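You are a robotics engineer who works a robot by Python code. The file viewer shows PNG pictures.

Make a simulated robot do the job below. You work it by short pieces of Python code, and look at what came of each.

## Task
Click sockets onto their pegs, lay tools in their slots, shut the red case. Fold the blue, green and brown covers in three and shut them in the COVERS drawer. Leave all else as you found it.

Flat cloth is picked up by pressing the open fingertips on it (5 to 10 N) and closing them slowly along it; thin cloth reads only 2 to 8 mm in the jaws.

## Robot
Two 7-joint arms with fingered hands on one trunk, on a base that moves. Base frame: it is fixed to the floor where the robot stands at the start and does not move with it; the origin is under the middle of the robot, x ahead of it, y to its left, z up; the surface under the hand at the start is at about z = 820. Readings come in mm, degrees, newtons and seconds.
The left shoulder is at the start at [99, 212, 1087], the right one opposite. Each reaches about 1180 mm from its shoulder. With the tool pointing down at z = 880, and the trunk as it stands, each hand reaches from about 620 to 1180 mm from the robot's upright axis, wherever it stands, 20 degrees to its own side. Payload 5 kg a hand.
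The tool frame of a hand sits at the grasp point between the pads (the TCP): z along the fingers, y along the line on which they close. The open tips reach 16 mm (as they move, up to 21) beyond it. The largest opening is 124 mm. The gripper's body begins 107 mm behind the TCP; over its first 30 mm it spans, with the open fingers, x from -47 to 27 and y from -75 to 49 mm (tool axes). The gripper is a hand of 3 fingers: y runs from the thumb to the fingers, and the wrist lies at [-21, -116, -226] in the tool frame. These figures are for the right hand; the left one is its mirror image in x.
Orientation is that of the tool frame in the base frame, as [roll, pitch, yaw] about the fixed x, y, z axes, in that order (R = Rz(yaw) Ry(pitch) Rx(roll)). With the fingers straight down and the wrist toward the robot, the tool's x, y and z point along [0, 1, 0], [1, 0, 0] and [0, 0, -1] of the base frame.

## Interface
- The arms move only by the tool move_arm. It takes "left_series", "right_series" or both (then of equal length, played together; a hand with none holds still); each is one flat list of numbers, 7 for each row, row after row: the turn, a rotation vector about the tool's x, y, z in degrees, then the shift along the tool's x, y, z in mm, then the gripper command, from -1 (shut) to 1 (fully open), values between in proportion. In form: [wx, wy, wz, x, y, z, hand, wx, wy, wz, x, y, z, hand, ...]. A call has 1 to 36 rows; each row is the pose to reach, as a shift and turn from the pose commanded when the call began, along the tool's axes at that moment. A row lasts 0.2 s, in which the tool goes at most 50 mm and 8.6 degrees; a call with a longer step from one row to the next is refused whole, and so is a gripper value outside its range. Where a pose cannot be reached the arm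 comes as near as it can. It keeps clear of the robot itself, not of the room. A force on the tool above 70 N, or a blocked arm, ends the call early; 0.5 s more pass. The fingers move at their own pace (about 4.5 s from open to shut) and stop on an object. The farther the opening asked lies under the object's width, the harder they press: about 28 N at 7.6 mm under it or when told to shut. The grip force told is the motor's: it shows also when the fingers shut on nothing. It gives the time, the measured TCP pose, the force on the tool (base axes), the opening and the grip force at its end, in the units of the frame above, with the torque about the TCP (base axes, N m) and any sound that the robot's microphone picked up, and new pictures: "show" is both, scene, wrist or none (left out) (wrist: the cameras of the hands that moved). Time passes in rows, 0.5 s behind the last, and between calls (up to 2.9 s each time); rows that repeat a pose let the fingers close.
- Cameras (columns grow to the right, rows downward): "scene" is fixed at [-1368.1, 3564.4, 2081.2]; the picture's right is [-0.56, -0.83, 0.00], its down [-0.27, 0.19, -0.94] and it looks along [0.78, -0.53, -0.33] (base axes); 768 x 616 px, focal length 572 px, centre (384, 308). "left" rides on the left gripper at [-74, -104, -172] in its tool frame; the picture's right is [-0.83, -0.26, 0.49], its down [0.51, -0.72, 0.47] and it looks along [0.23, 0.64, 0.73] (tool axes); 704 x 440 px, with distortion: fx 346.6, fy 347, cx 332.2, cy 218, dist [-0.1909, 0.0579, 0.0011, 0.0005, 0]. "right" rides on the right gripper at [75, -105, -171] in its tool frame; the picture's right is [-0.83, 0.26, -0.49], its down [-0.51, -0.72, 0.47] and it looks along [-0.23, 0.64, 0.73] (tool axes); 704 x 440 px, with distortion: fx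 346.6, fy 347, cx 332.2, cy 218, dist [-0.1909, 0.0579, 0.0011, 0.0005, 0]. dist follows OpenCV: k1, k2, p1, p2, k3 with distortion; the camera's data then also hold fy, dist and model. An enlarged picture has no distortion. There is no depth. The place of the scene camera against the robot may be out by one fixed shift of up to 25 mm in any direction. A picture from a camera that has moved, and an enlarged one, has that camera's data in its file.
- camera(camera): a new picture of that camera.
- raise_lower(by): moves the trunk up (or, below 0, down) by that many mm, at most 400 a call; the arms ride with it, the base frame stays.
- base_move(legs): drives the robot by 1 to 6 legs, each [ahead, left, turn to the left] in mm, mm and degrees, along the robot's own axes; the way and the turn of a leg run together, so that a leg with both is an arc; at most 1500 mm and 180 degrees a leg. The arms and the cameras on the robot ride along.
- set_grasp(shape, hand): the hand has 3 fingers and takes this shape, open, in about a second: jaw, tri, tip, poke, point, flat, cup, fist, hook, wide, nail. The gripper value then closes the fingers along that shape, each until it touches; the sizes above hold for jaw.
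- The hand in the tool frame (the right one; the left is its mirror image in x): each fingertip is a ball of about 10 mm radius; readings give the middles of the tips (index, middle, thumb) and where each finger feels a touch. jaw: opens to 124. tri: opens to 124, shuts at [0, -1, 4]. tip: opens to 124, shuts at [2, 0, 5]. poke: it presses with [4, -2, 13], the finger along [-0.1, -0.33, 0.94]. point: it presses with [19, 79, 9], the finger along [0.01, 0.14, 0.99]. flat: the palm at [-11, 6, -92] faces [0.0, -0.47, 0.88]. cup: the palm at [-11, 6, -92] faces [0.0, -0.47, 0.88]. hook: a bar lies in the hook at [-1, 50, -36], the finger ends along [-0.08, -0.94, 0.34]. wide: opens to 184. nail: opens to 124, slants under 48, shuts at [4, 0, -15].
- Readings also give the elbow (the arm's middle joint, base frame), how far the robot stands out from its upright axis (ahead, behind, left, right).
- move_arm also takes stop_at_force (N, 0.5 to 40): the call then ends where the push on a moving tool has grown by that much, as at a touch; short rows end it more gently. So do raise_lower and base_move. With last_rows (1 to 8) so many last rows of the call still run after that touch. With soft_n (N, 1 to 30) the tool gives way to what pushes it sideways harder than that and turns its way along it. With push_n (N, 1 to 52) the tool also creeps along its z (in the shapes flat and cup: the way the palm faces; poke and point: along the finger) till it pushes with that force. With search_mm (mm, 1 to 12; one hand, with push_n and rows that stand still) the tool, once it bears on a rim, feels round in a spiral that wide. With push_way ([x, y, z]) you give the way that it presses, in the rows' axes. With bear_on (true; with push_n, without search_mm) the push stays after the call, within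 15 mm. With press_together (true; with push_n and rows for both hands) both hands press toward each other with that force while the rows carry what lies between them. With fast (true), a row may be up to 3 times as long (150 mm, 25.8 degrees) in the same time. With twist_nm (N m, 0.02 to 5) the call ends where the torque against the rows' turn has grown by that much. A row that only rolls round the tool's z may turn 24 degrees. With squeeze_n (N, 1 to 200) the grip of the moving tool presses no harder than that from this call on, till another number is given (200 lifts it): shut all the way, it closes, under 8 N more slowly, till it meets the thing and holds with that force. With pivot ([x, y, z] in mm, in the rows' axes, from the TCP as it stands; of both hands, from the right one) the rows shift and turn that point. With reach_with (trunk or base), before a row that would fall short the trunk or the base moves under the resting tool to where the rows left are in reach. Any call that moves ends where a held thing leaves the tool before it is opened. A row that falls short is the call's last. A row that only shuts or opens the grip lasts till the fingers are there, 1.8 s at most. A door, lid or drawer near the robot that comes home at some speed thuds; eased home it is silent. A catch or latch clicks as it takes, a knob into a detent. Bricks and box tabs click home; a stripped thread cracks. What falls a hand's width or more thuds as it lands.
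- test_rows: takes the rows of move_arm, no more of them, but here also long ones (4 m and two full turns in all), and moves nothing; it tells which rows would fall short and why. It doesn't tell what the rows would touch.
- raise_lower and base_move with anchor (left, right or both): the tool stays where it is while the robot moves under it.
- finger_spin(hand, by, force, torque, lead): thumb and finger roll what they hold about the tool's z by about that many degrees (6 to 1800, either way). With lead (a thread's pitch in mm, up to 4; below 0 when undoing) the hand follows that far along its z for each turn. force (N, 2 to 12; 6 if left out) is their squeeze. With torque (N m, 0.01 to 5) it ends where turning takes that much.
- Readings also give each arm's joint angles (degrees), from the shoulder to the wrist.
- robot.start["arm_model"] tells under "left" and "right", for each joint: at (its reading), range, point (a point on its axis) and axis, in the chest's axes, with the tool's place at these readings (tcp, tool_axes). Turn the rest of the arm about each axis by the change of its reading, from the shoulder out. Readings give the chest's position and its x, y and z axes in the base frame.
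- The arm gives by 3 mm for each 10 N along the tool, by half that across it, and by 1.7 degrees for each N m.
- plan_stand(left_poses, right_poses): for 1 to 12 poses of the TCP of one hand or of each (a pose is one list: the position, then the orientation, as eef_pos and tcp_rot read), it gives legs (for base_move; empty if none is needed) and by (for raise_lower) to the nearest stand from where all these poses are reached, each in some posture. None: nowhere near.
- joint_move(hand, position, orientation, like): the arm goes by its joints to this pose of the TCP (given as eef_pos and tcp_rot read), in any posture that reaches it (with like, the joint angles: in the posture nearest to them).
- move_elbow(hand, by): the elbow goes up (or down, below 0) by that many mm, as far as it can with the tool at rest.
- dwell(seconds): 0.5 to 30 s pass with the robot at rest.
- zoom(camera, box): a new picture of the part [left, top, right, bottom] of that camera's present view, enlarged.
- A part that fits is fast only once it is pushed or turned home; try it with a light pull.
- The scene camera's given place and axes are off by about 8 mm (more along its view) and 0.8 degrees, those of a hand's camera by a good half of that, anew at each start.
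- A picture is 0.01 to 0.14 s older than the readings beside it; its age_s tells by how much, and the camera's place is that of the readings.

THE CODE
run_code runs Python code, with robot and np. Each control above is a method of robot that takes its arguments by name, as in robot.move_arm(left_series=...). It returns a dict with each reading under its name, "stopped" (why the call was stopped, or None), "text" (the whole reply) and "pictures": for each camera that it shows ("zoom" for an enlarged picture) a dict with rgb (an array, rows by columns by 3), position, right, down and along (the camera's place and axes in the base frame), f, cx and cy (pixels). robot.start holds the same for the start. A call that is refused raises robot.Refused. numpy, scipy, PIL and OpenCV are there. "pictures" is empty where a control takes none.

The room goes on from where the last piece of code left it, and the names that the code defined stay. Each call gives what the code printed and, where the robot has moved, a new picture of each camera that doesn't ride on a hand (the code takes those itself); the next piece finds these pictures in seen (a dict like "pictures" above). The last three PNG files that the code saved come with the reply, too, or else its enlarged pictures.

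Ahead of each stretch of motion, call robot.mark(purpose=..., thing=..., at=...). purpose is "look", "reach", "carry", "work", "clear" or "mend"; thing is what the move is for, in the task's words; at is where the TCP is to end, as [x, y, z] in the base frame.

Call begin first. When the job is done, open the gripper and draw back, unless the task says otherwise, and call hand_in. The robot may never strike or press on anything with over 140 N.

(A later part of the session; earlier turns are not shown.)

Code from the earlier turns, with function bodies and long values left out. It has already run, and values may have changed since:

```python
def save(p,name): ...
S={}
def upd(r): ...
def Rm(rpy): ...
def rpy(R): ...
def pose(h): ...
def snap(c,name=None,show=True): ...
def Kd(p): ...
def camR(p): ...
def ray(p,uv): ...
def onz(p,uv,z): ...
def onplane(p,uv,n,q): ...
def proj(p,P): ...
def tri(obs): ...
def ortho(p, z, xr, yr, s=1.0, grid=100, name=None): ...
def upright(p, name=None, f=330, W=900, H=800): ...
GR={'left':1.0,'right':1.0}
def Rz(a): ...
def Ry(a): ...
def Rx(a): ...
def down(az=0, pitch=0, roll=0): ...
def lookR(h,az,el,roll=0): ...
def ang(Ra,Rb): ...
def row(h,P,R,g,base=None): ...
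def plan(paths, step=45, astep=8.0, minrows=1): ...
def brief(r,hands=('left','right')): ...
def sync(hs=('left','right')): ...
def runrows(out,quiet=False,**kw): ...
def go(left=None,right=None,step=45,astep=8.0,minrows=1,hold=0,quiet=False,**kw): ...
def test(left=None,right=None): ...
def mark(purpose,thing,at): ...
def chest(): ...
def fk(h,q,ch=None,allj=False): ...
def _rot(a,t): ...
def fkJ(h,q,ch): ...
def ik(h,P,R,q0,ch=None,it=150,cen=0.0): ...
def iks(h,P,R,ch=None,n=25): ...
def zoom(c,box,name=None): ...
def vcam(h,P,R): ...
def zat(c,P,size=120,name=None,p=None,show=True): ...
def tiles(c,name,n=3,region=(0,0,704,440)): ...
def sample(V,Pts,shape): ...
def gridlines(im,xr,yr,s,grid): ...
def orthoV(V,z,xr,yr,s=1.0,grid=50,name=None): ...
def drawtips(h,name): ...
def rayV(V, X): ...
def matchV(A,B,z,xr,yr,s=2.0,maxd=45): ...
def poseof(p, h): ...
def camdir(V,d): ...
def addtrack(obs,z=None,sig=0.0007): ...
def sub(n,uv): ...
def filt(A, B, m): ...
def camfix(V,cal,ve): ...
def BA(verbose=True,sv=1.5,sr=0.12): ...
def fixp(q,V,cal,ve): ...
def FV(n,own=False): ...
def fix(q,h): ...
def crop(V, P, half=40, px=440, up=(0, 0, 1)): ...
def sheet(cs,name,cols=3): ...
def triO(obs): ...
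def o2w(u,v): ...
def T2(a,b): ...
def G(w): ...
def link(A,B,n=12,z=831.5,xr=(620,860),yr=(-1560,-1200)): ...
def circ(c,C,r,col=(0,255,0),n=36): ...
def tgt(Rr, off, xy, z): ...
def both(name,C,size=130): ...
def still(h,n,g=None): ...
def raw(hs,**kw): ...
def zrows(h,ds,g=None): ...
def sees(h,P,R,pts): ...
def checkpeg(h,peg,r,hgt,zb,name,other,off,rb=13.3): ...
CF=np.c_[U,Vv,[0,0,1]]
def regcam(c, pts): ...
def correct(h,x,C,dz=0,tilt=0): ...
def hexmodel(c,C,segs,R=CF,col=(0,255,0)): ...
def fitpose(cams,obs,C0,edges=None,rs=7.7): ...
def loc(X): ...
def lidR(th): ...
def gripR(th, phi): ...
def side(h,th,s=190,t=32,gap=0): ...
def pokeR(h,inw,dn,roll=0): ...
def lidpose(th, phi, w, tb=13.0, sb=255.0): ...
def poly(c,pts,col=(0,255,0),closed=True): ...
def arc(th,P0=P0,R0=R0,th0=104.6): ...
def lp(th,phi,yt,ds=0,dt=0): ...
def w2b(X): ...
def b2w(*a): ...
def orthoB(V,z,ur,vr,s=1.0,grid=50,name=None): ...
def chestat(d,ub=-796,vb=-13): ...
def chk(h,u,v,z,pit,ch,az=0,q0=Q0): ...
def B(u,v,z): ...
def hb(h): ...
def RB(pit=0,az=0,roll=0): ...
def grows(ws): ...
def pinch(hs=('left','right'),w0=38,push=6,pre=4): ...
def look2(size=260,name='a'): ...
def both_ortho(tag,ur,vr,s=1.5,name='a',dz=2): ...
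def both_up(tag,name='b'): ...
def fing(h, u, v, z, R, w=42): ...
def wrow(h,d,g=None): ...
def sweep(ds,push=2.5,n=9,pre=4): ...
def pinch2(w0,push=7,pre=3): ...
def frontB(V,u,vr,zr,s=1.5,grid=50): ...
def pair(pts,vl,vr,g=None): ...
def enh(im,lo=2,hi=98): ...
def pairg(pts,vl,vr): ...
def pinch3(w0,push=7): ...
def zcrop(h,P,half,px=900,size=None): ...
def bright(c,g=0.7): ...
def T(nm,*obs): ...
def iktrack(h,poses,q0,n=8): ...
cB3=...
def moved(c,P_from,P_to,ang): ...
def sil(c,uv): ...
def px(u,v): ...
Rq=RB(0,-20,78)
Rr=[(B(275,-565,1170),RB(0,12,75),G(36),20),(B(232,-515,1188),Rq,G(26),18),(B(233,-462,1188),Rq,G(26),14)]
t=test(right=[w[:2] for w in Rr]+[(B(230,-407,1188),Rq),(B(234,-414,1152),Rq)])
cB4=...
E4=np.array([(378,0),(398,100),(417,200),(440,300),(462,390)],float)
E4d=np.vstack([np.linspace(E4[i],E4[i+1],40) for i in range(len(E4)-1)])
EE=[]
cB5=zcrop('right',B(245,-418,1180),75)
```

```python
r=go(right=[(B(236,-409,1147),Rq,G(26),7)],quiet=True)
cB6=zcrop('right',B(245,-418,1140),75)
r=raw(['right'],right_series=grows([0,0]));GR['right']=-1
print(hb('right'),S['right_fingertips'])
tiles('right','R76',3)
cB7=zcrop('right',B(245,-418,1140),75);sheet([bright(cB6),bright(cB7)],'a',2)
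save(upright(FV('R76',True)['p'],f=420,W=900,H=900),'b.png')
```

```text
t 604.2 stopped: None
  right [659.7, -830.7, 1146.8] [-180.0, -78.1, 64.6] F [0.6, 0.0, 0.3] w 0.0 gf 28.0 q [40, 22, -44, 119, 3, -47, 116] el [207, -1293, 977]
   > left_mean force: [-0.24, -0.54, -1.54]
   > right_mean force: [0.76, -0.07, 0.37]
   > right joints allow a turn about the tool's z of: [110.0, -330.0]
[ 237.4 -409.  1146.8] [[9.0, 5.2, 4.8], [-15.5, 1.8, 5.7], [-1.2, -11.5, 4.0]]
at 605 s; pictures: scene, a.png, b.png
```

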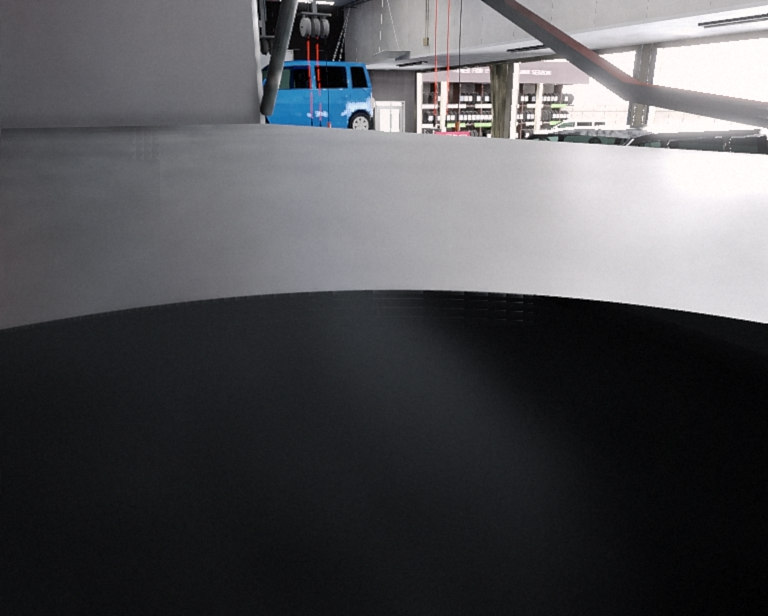

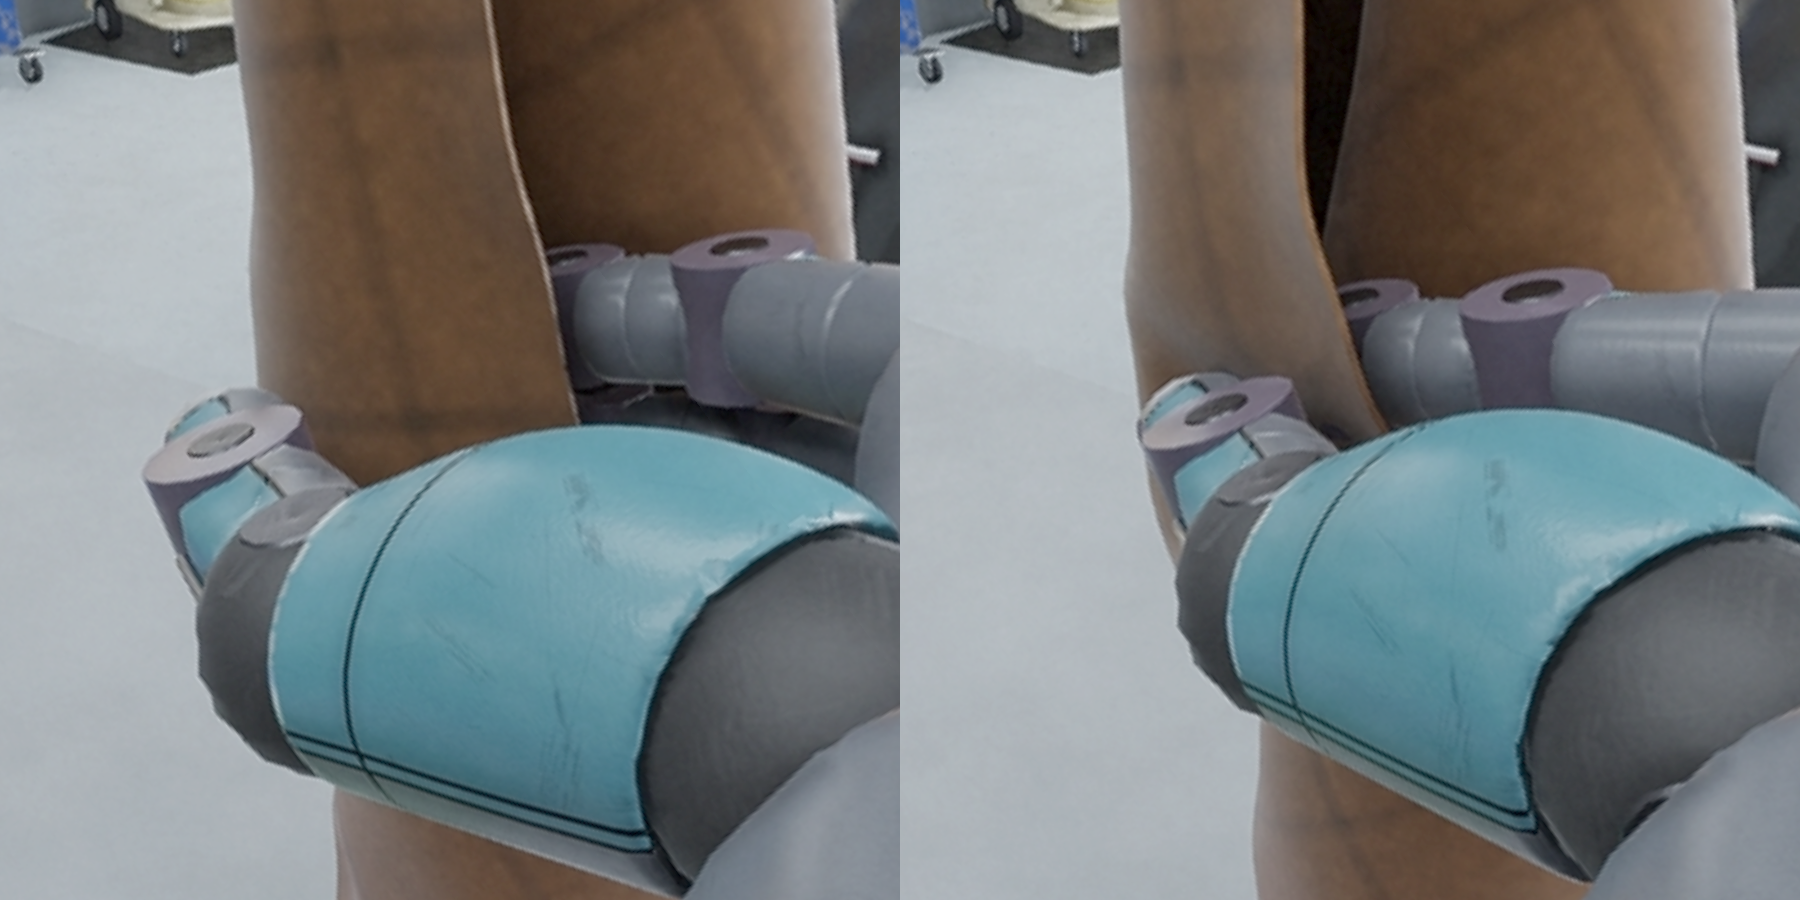

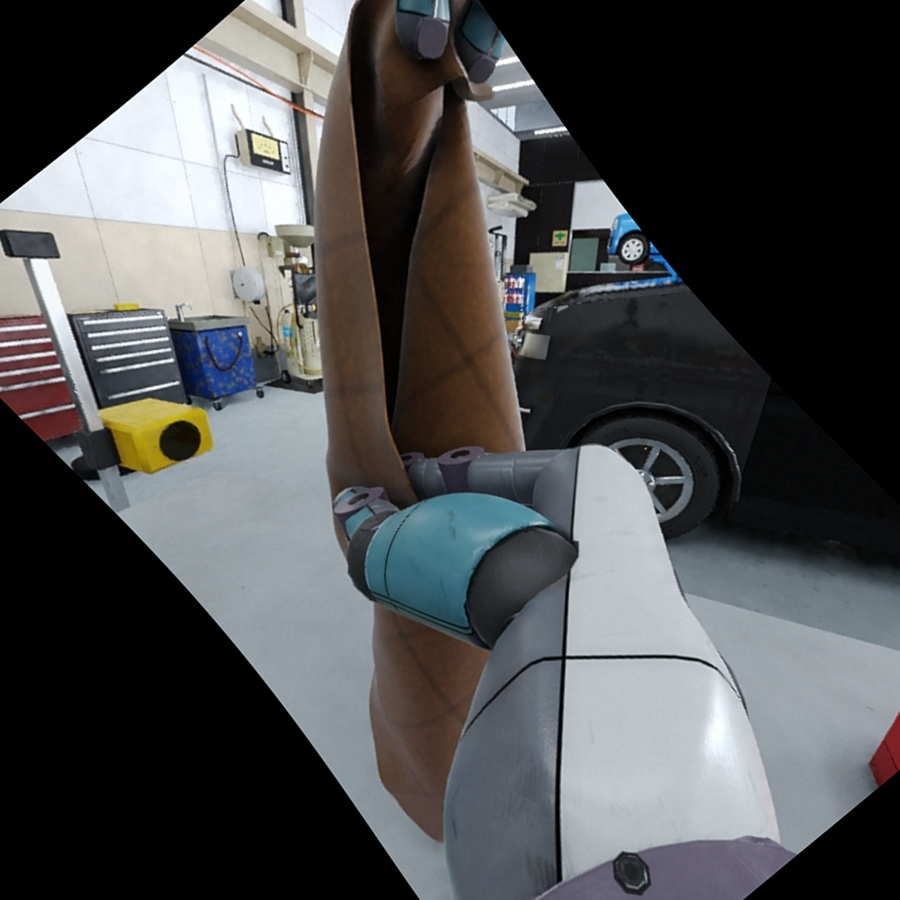

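```python
PL=[np.array(x,float) for x in((282,-425,1342),(292,-428,1348),(300,-430,1354),(305,-432,1358))]
rel=[(-30,-55,-177),(-15,-128,-130),(0,-174,-58),(0,-183,0)]
RL=[RB(16,-75),RB(18,-35),RB(22,-5,-10),RB(26,0,-22)];RR=[RB(3,-12,72),RB(8,-5,55),RB(17,0,36),RB(26,0,20)]
L=[(B(*p),R,None,30) for p,R in zip(PL,RL)];Rr=[(B(*(p+np.array(d))),R,None,22) for p,d,R in zip(PL,rel,RR)]
print(iktrack('left',[w[:2] for w in L],S['left_joint angles'],5));print(iktrack('right',[w[:2] for w in Rr],S['right_joint angles'],5))
t=test(left=[w[:2] for w in L],right=[w[:2] for w in Rr])
```

```text
[([88, 43, -49, 92, 106, -75, -28], 0, 20, [-47, -22, 1302]), ([94, 50, -60, 109, 72, -64, 24], 0, 35, [-80, 18, 1342]), ([99, 50, -68, 116, 51, -71, 64], 0, 28, [-78, 16, 1365]), ([93, 53, -63, 118, 47, -62, 71], 0, 26, [-96, 31, 1333])]
[([37, 23, -29, 119, 31, -48, 84], 0, 24, [-188, -924, 973]), ([52, 36, -33, 117, 47, -56, 73], 0, 25, [-126, -1021, 1084]), ([73, 45, -46, 115, 52, -61, 68], 0, 27, [-85, -1076, 1220]), ([92, 47, -61, 118, 44, -69, 72], 0, 26, [-64, -1083, 1323])]
every row is in reach
left fingertips at the last pose, as now bent (base frame): [[730.0, -870.0, 1361.0], [736.0, -846.0, 1353.0], [720.0, -858.0, 1354.0]]
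right fingertips at the last pose, as now bent (base frame): [[714.0, -1032.0, 1358.0], [712.0, -1056.0, 1350.0], [701.0, -1041.0, 1349.0]]
at 605 s; pictures: scene
```

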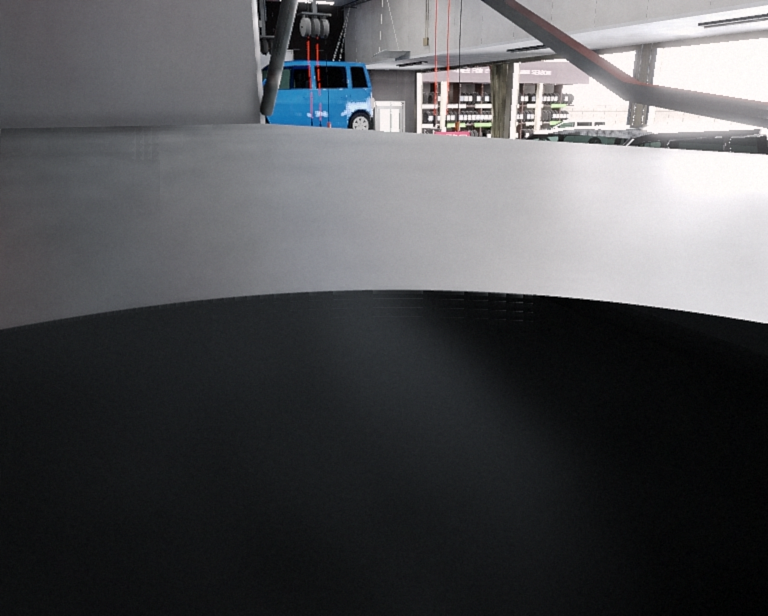

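```python
mark('work','brown cover',B(305,-615,1358))
r=go(left=L,right=Rr,hold=3)
print(hb('left'),hb('right'),S['left_fingertips'],S['right_fingertips'])
tiles('left','L77',3);tiles('right','R77',3);both_up('77')
sheet([bright(frontB('L77',305,(-720,-320),(1000,1420),2)),bright(frontB('R77',305,(-720,-320),(1000,1420),2))] if False else [frontB('L77',305,(-720,-320),(1000,1420),2),frontB('R77',305,(-720,-320),(1000,1420),2)],'a',2)
```

```text
t 610.5 stopped: None
  left [724.5, -858.0, 1356.9] [152.0, 19.7, 74.8] F [-1.4, -0.5, -0.8] w 0.8 gf 28.3 q [82, 49, -50, 118, 45, -68, 65] el [377, -383, 1277]
  right [709.2, -1041.6, 1358.4] [152.5, -17.8, 94.0] F [0.1, 0.1, -0.5] w 0.0 gf 27.8 q [91, 47, -61, 118, 44, -68, 71] el [299, -1474, 1323]
   > left_mean force: [-1.29, -0.4, -0.84]
   > right_mean force: [0.07, -0.08, -0.43]
   > left joints allow a turn about the tool's z of: [220.0, -110.0]
   > right joints allow a turn about the tool's z of: [110.0, -220.0]
[ 304.4 -430.4 1356.9] [ 305.6 -614.6 1358.4] [[-7.7, 8.1, 3.7], [14.8, 9.2, 5.0], [2.3, -5.8, 1.3]] [[9.6, 3.6, 4.5], [-15.8, 0.2, 3.6], [-2.3, -10.8, 4.0]]
at 624 s; pictures: scene, b.png, a.png
```

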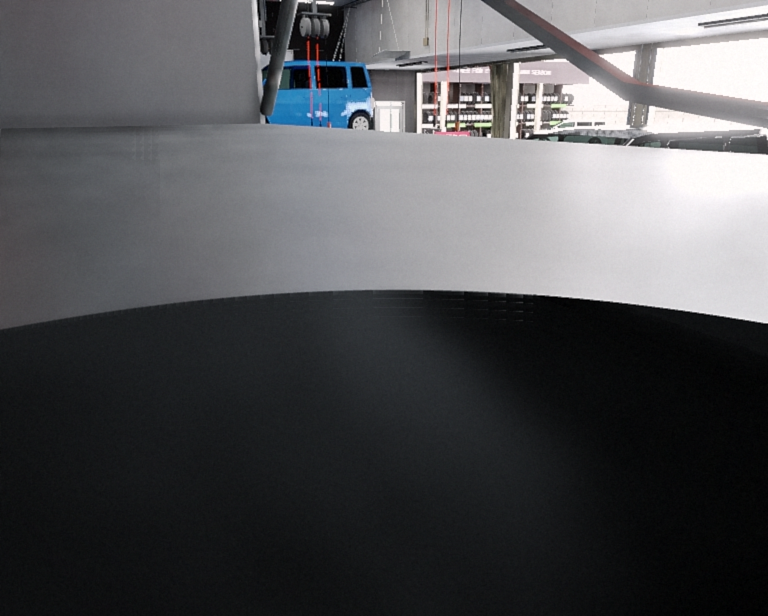

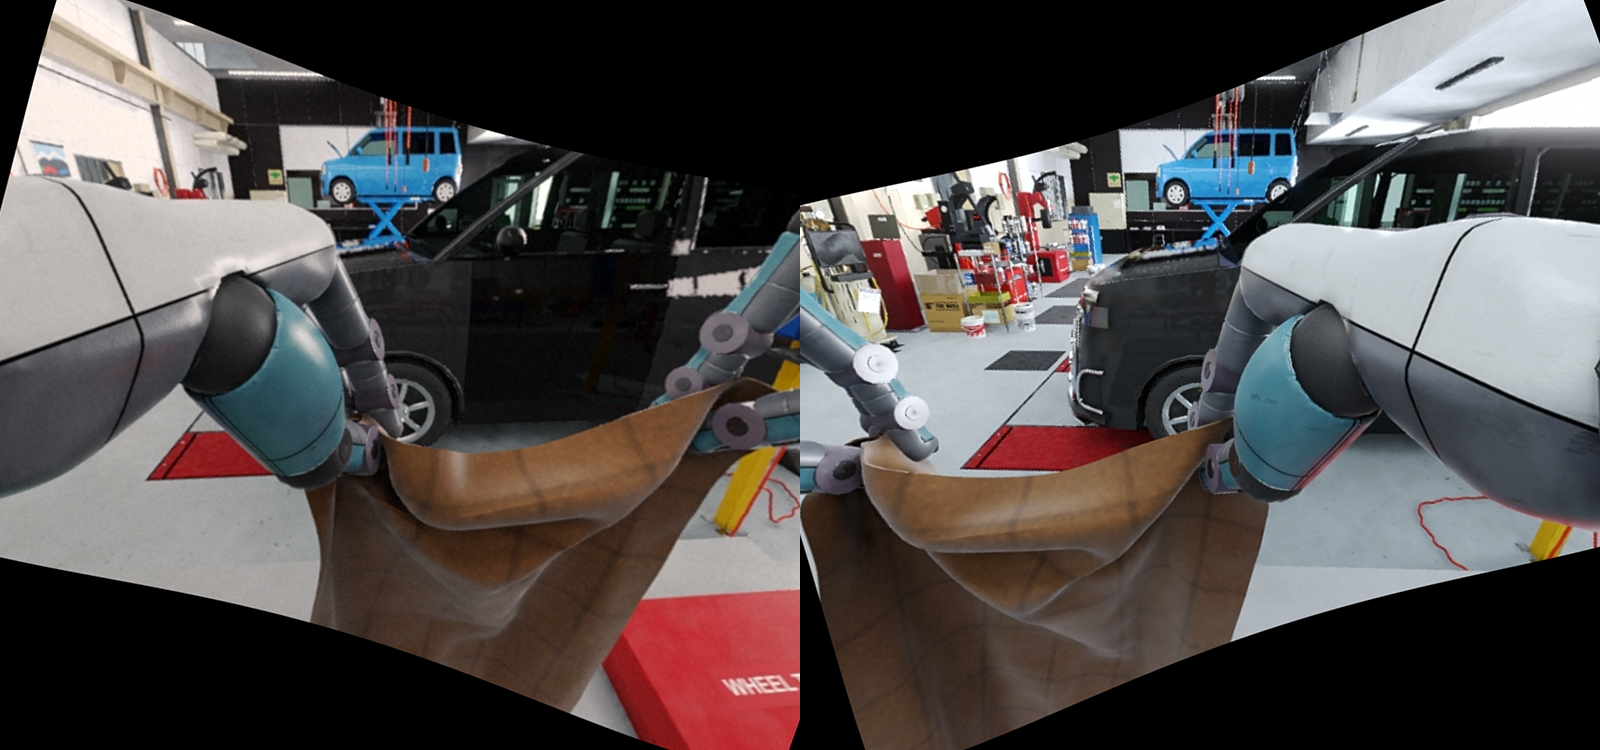

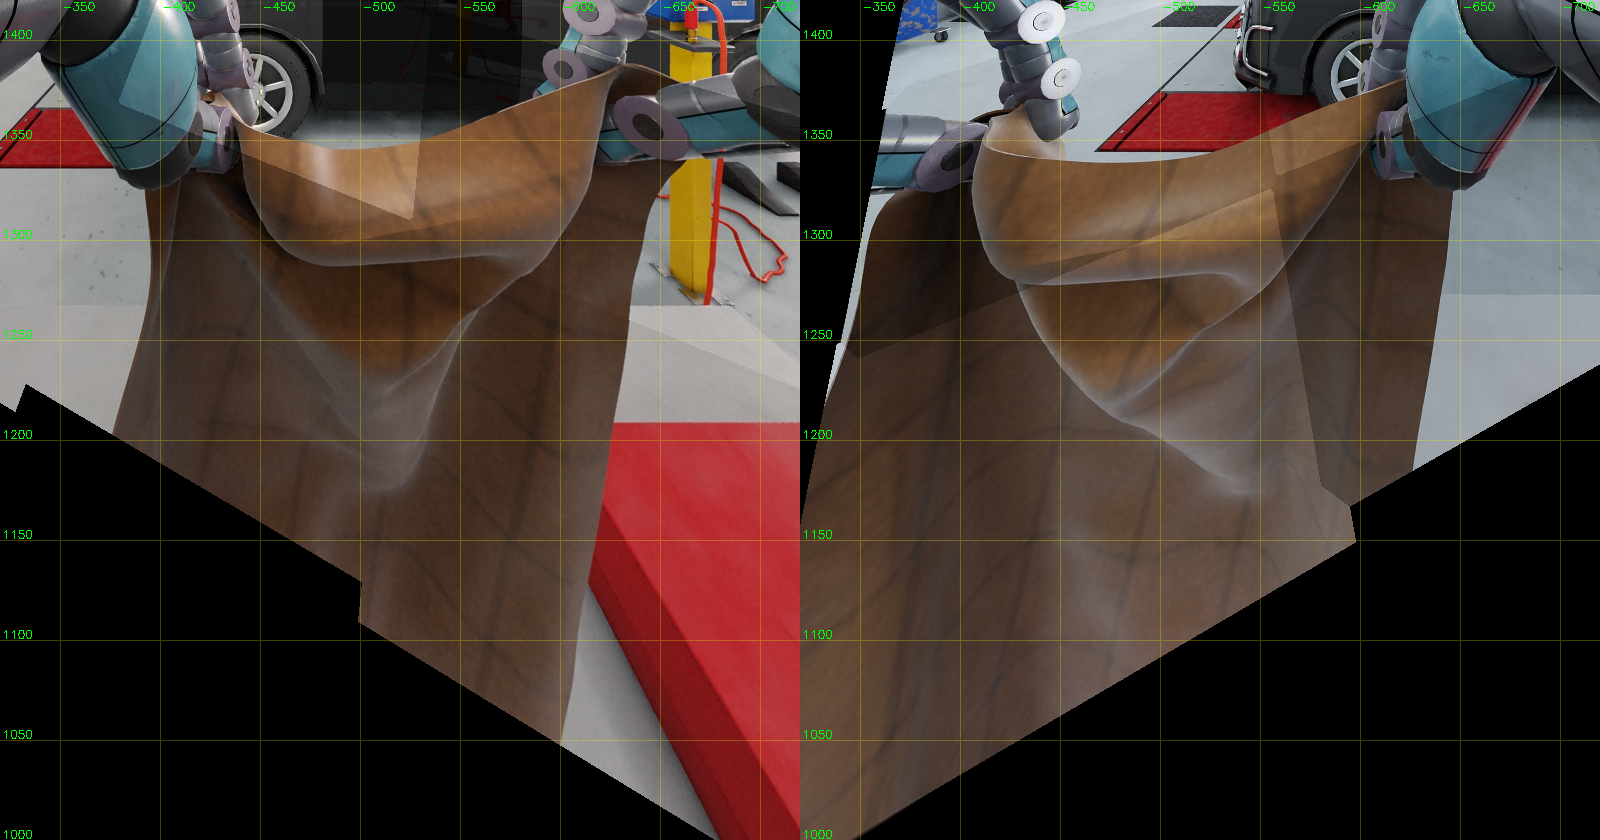

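```python
L=[(B(280,-400,1300),RB(14,0,-8),None,14)];Rr=[(B(280,-618,1368),RB(14,0,8),None,14)]
print(iktrack('left',[w[:2] for w in L],S['left_joint angles'],5));print(iktrack('right',[w[:2] for w in Rr],S['right_joint angles'],5))
t=test(left=[w[:2] for w in L],right=[w[:2] for w in Rr])
if 'every row' in t['text']:
    r=go(left=L,right=Rr,hold=3)
    print(hb('left'),hb('right'),S['left_fingertips'],S['right_fingertips'])
    tiles('left','L78',3);tiles('right','R78',3);both_up('78')
    sheet([frontB('L78',280,(-720,-300),(800,1420),1.5),frontB('R78',280,(-720,-300),(800,1420),1.5)],'a',2)
```

```text
[([100, 52, -73, 118, 54, -76, 68], 0, 26, [-91, 28, 1370])]
[([111, 45, -78, 114, 59, -79, 72], 0, 27, [-53, -1064, 1437])]
every row is in reach
left fingertips at the last pose, as now bent (base frame): [[710.0, -834.0, 1298.0], [714.0, -811.0, 1294.0], [697.0, -823.0, 1296.0]]
right fingertips at the last pose, as now bent (base frame): [[689.0, -1034.0, 1365.0], [684.0, -1058.0, 1362.0], [675.0, -1043.0, 1361.0]]
t 630.5 stopped: None
  left [701.3, -825.2, 1299.2] [165.9, 7.9, 82.7] F [-1.3, -3.4, 0.0] w 0.8 gf 28.2 q [86, 48, -55, 118, 50, -84, 61] el [385, -389, 1294]
  right [683.2, -1041.8, 1367.5] [166.2, -8.0, 86.8] F [0.1, 3.2, -2.0] w 0.0 gf 28.1 q [100, 42, -64, 113, 55, -87, 67] el [334, -1442, 1373]
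   > left_mean force: [-1.5, -3.08, -0.3]
   > right_mean force: [-0.04, 2.97, -2.03]
   > left joints allow a turn about the tool's z of: [220.0, -110.0]
   > right joints allow a turn about the tool's z of: [140.0, -220.0]
[ 278.3 -399.8 1299.2] [ 279.7 -617.2 1367.5] [[-7.7, 8.1, 3.7], [15.8, 9.4, 4.4], [0.6, -6.0, 1.1]] [[9.6, 3.6, 4.5], [-15.8, 0.2, 3.6], [-2.3, -10.8, 4.0]]
at 632 s; pictures: scene, b.png, a.png
```

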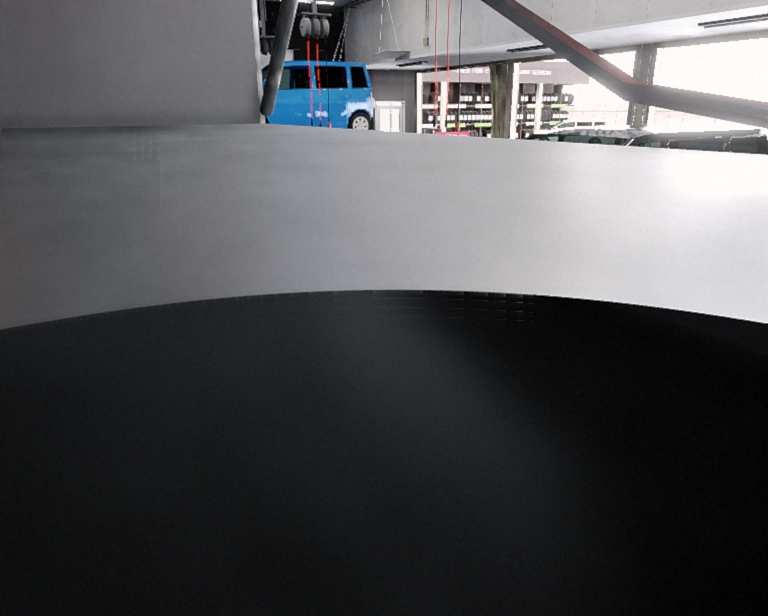

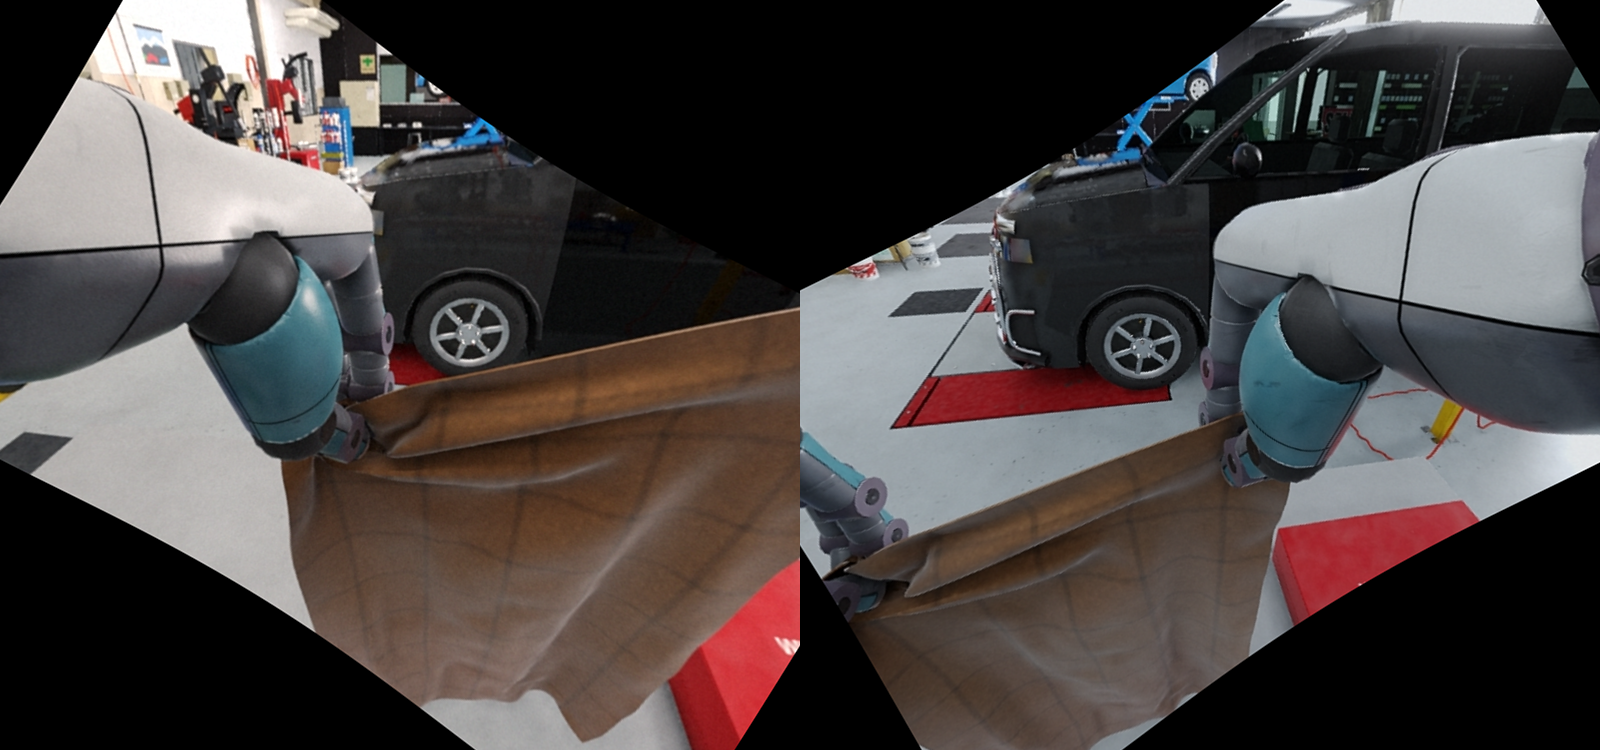

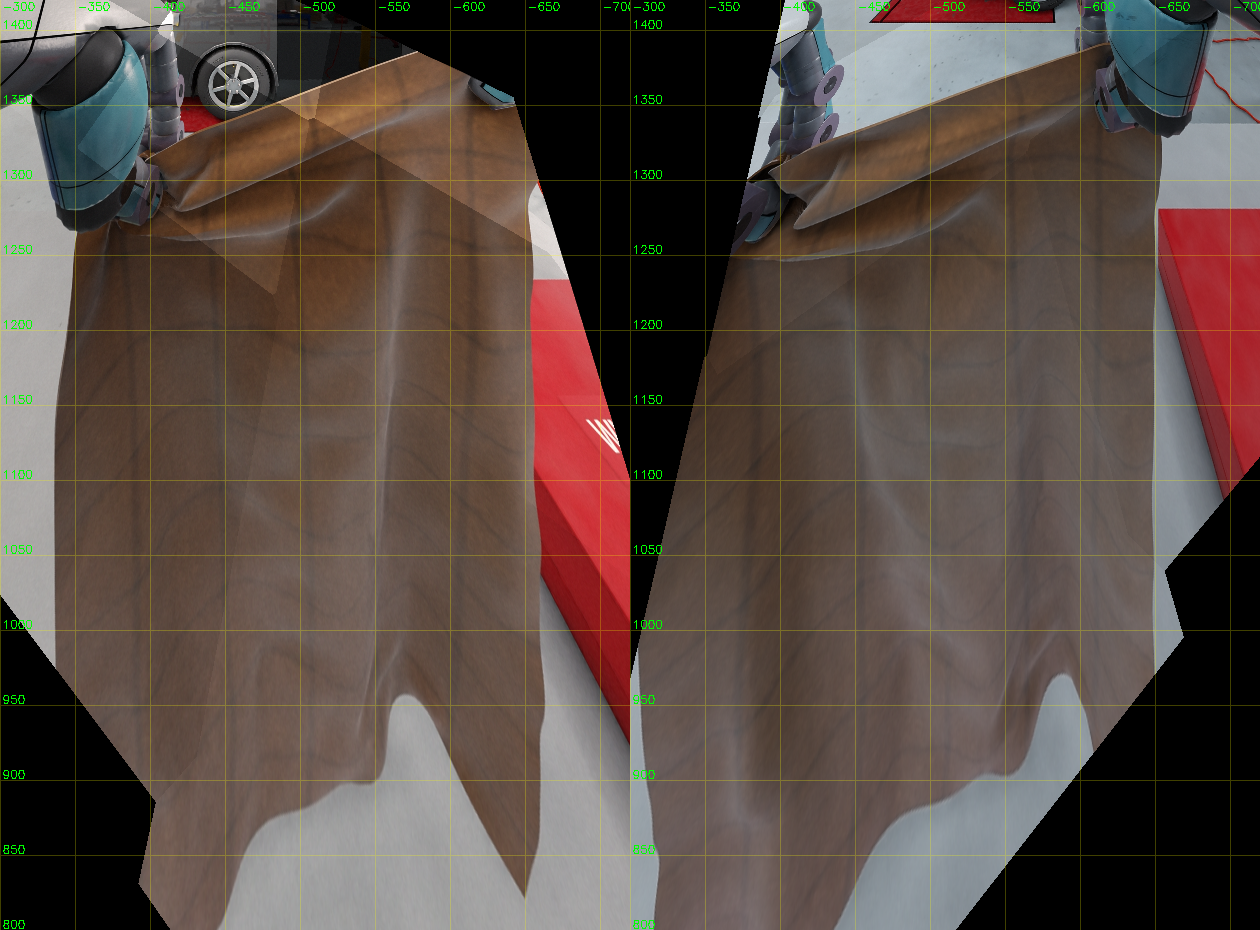

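```python
uL=upright(FV('L78',True)['p'],f=380,W=800,H=750);uR=upright(FV('R78',True)['p'],f=380,W=800,H=750)
T('notch',(uL,(536,690)),(uR,(392,693)))
T('bump',(uL,(512,700)),(uR,(372,709)))
cl=crop(FV('L78',True),B(280,-520,880),200,900,up=CF[:,0]);cr=crop(FV('R78',True),B(280,-500,880),200,900,up=CF[:,0])
sheet([bright(cl,0.6),bright(cr,0.6)],'a',2)
ch=chest()
for u,z,p in((250,1340,14),(280,1340,14),(450,1170,0),(470,1160,0),(300,1020,20),(110,857,45),(90,857,50)): print(u,z,p,chk('right',u,-617,z,p,ch),chk('left',u,-400,max(z-70,857),p,ch))
```

```text
notch [ 309.6 -590.6  855.9] [0.4, 0.4]
bump [ 297.5 -561.5  850.6] [1.2, 1.2]
250 1340 14 (26, 1449) (21, 1367)
280 1340 14 (30, 1438) (26, 1359)
450 1170 0 (38, 1314) (42, 1261)
470 1160 0 (39, 1305) (44, 1255)
300 1020 20 (30, 1121) (33, 1100)
110 857 45 (24, 967) (23, 1006)
90 857 50 (25, 964) (23, 1003)
at 632 s; pictures: a.png
```

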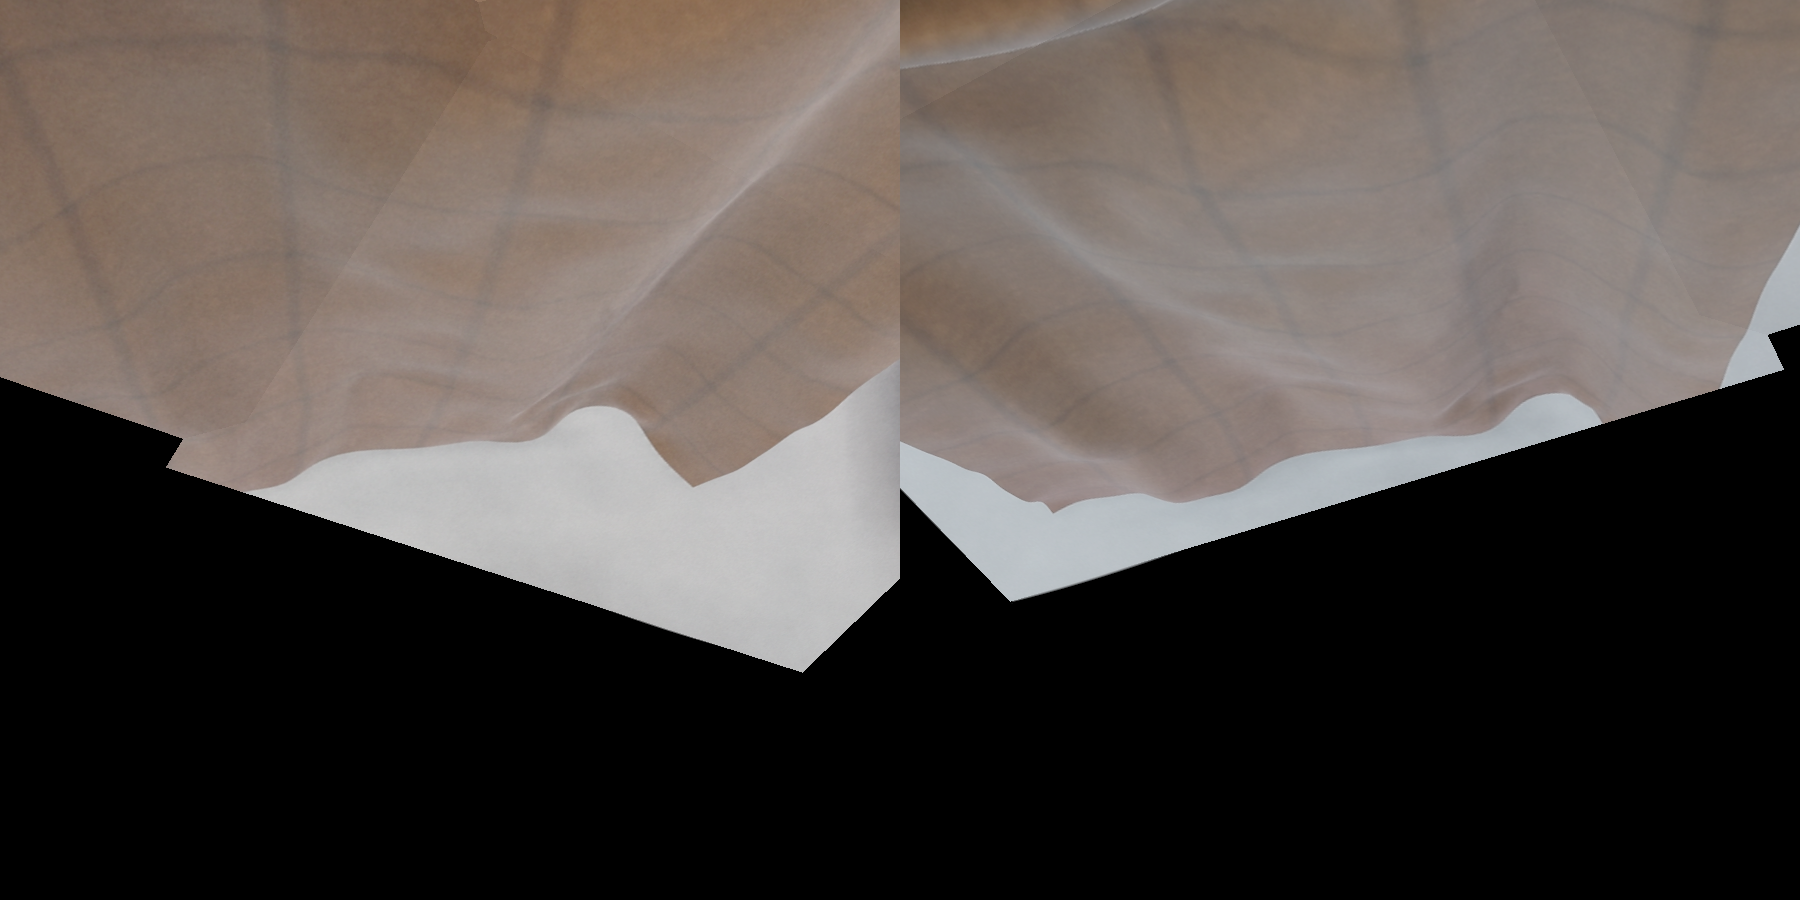

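```python
def skew(pts,dz=68,vl=-401,vr=-617):
    return dict(left=[(B(u,vl,z-dz),RB(p,0,-8),None,st) for u,z,p,st in pts],right=[(B(u,vr,z),RB(p,0,8),None,st) for u,z,p,st in pts])
mark('work','brown cover',B(138,-617,853))
r=go(**skew([(262,1345,14,14),(290,1328,12,14),(380,1245,6,20),(478,1157,0,20)]),hold=1)
print(hb('left'),hb('right'),S['left_fingertips'],S['right_fingertips'])
both_ortho('79',(180,560),(-720,-280),1.8,'a',dz=2);both_up('79')
```

```text
t 636.9 stopped: None
  left [898.8, -844.6, 1089.9] [179.7, 8.1, 84.8] F [-1.2, -2.0, -0.5] w 0.8 gf 28.1 q [82, 31, -63, 75, 52, -67, 42] el [446, -509, 1237]
  right [880.2, -1058.4, 1157.4] [-179.8, -8.0, 85.1] F [-0.3, 1.7, -1.8] w 0.0 gf 28.1 q [91, 27, -70, 74, 56, -70, 48] el [400, -1343, 1297]
   > left joints allow a turn about the tool's z of: [90.0, -110.0]
   > right joints allow a turn about the tool's z of: [100.0, -90.0]
[ 476.8 -401.4 1089.9] [ 477.4 -616.  1157.4] [[-7.7, 8.1, 3.7], [15.8, 9.4, 4.4], [0.6, -6.0, 1.1]] [[9.6, 3.6, 4.5], [-15.8, 0.2, 3.6], [-2.3, -10.8, 4.0]]
at 639 s; pictures: scene, a.png, b.png
```

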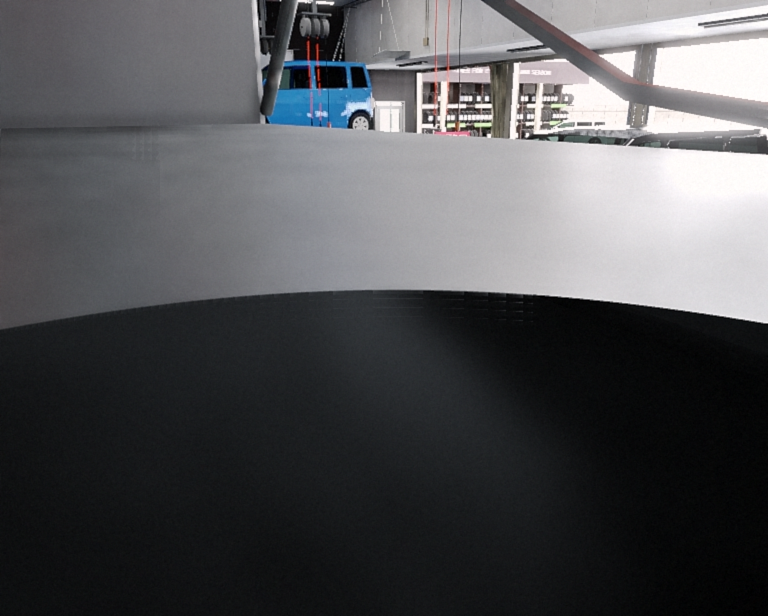

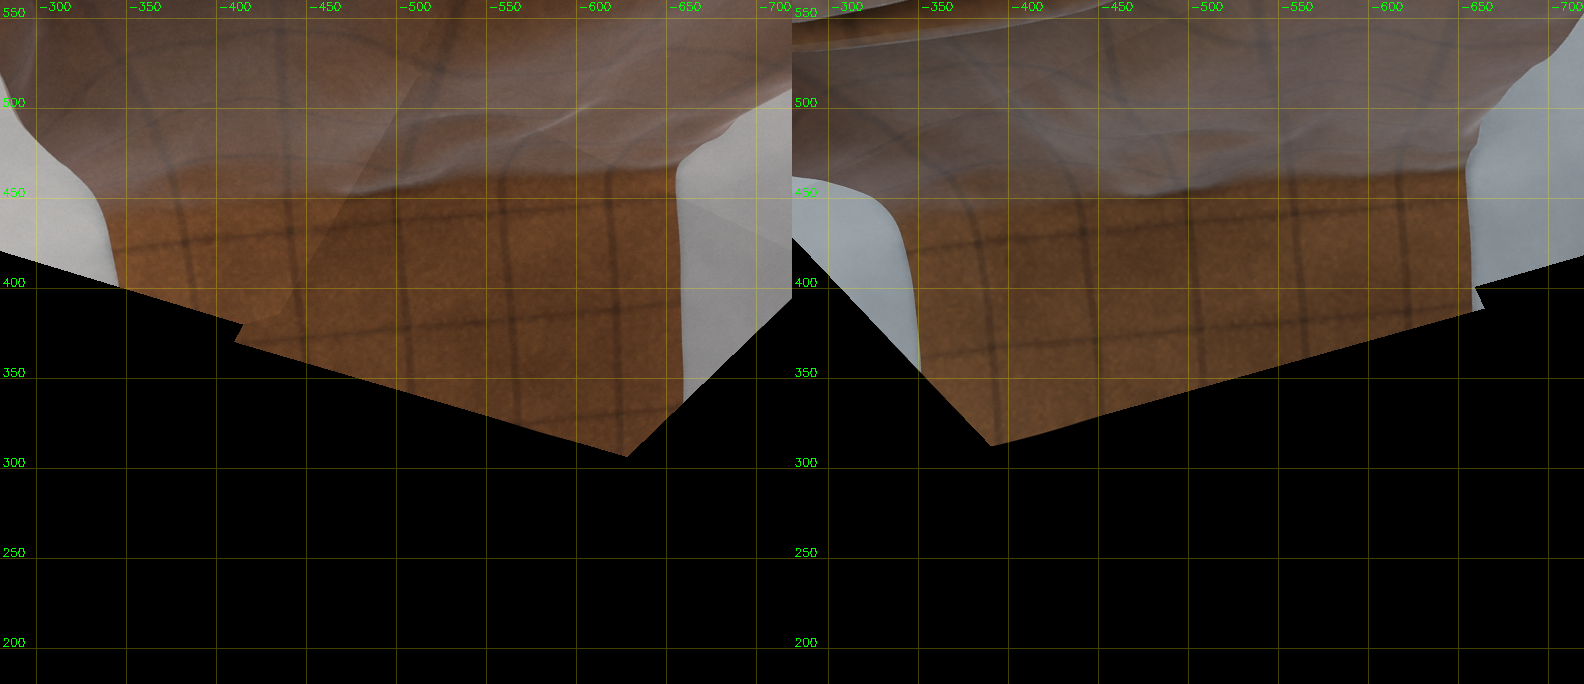

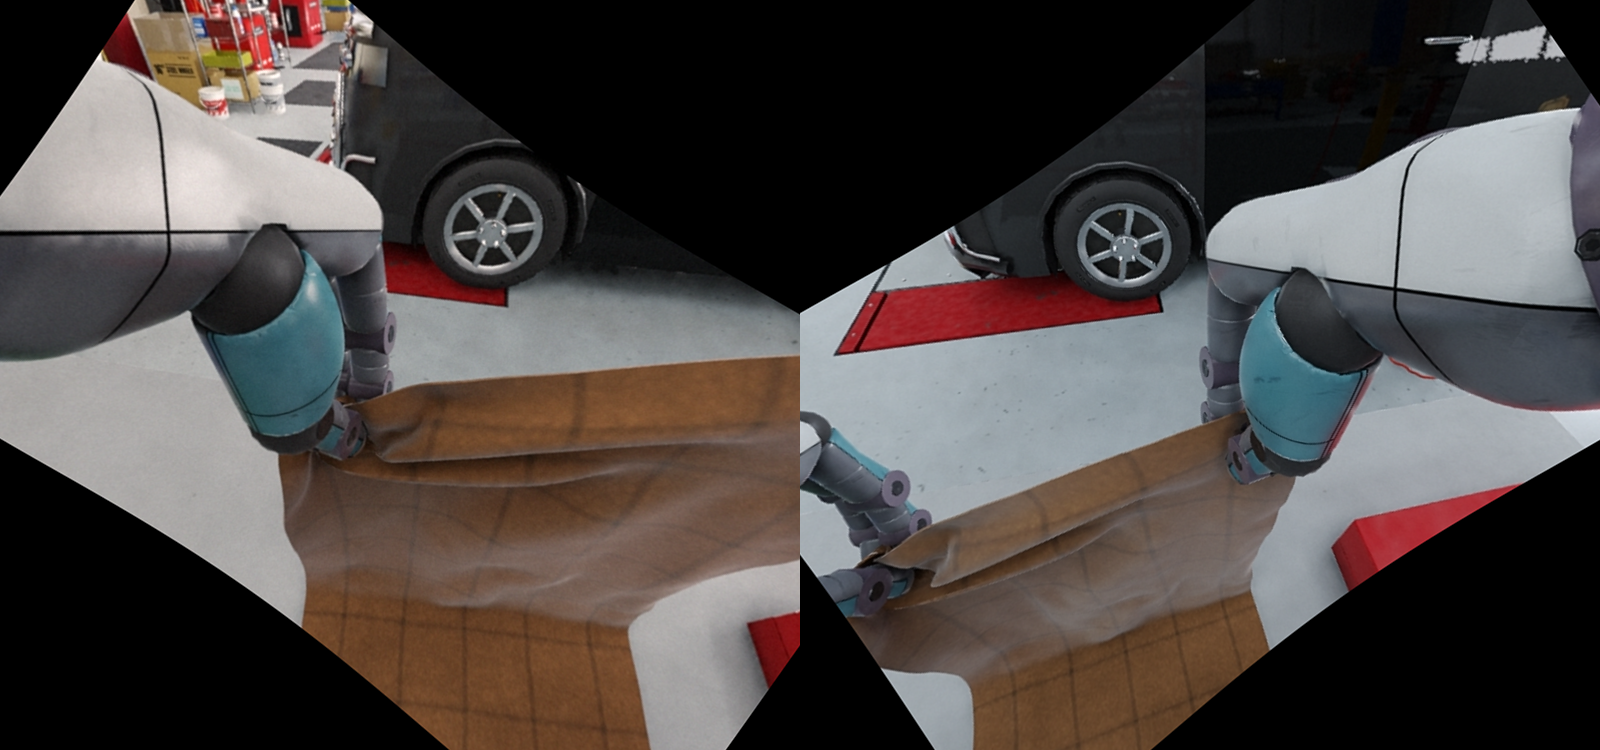

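```python
W=[((458,-401,1068),(460,-617,1136),2,8,14),((335,-410,958),(330,-626,1012),14,6,22),((250,-416,885),(225,-633,912),32,3,20),((213,-419,861),(170,-637,865),43,0,14),((204,-420,858),(153,-638,855),46,0,9)]
L=[(B(*a),RB(p,4,-ro),None,st) for a,b,p,ro,st in W];Rr=[(B(*b),RB(p,4,ro),None,st) for a,b,p,ro,st in W]
t=test(left=[w[:2] for w in L],right=[w[:2] for w in Rr])
if 'every row' in t['text']:
    r=go(left=L,right=Rr)
    print(hb('left'),hb('right'),S['left_fingertips'],S['right_fingertips'])
    tiles('left','L80',3);tiles('right','R80',3);both_up('80')
```

```text
every row is in reach
left fingertips at the last pose, as now bent (base frame): [[634.0, -847.0, 860.0], [635.0, -824.0, 861.0], [622.0, -838.0, 852.0]]
right fingertips at the last pose, as now bent (base frame): [[561.0, -1043.0, 854.0], [558.0, -1068.0, 852.0], [551.0, -1054.0, 845.0]]
t 644.9 stopped: None
  left [625.0, -839.4, 857.3] [134.3, 0.1, 88.7] F [-3.1, -2.2, -1.2] w 0.8 gf 27.7 q [39, 43, -74, 112, -47, -70, 98] el [231, -410, 1038]
  right [554.5, -1051.4, 854.9] [134.2, 0.1, 89.1] F [0.9, 2.4, -0.4] w 0.0 gf 28.0 q [41, 47, -82, 116, -51, -68, 101] el [135, -1454, 1059]
   > left joints allow a turn about the tool's z of: [130.0, -180.0]
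   > right joints allow a turn about the tool's z of: [180.0, -120.0]
[ 203.6 -420.8  857.3] [ 152.4 -638.3  854.9] [[-7.7, 8.1, 3.7], [15.8, 9.4, 4.4], [0.6, -6.0, 1.1]] [[9.6, 3.6, 4.5], [-15.8, 0.2, 3.6], [-2.3, -10.8, 4.0]]
at 645 s; pictures: scene, b.png
```

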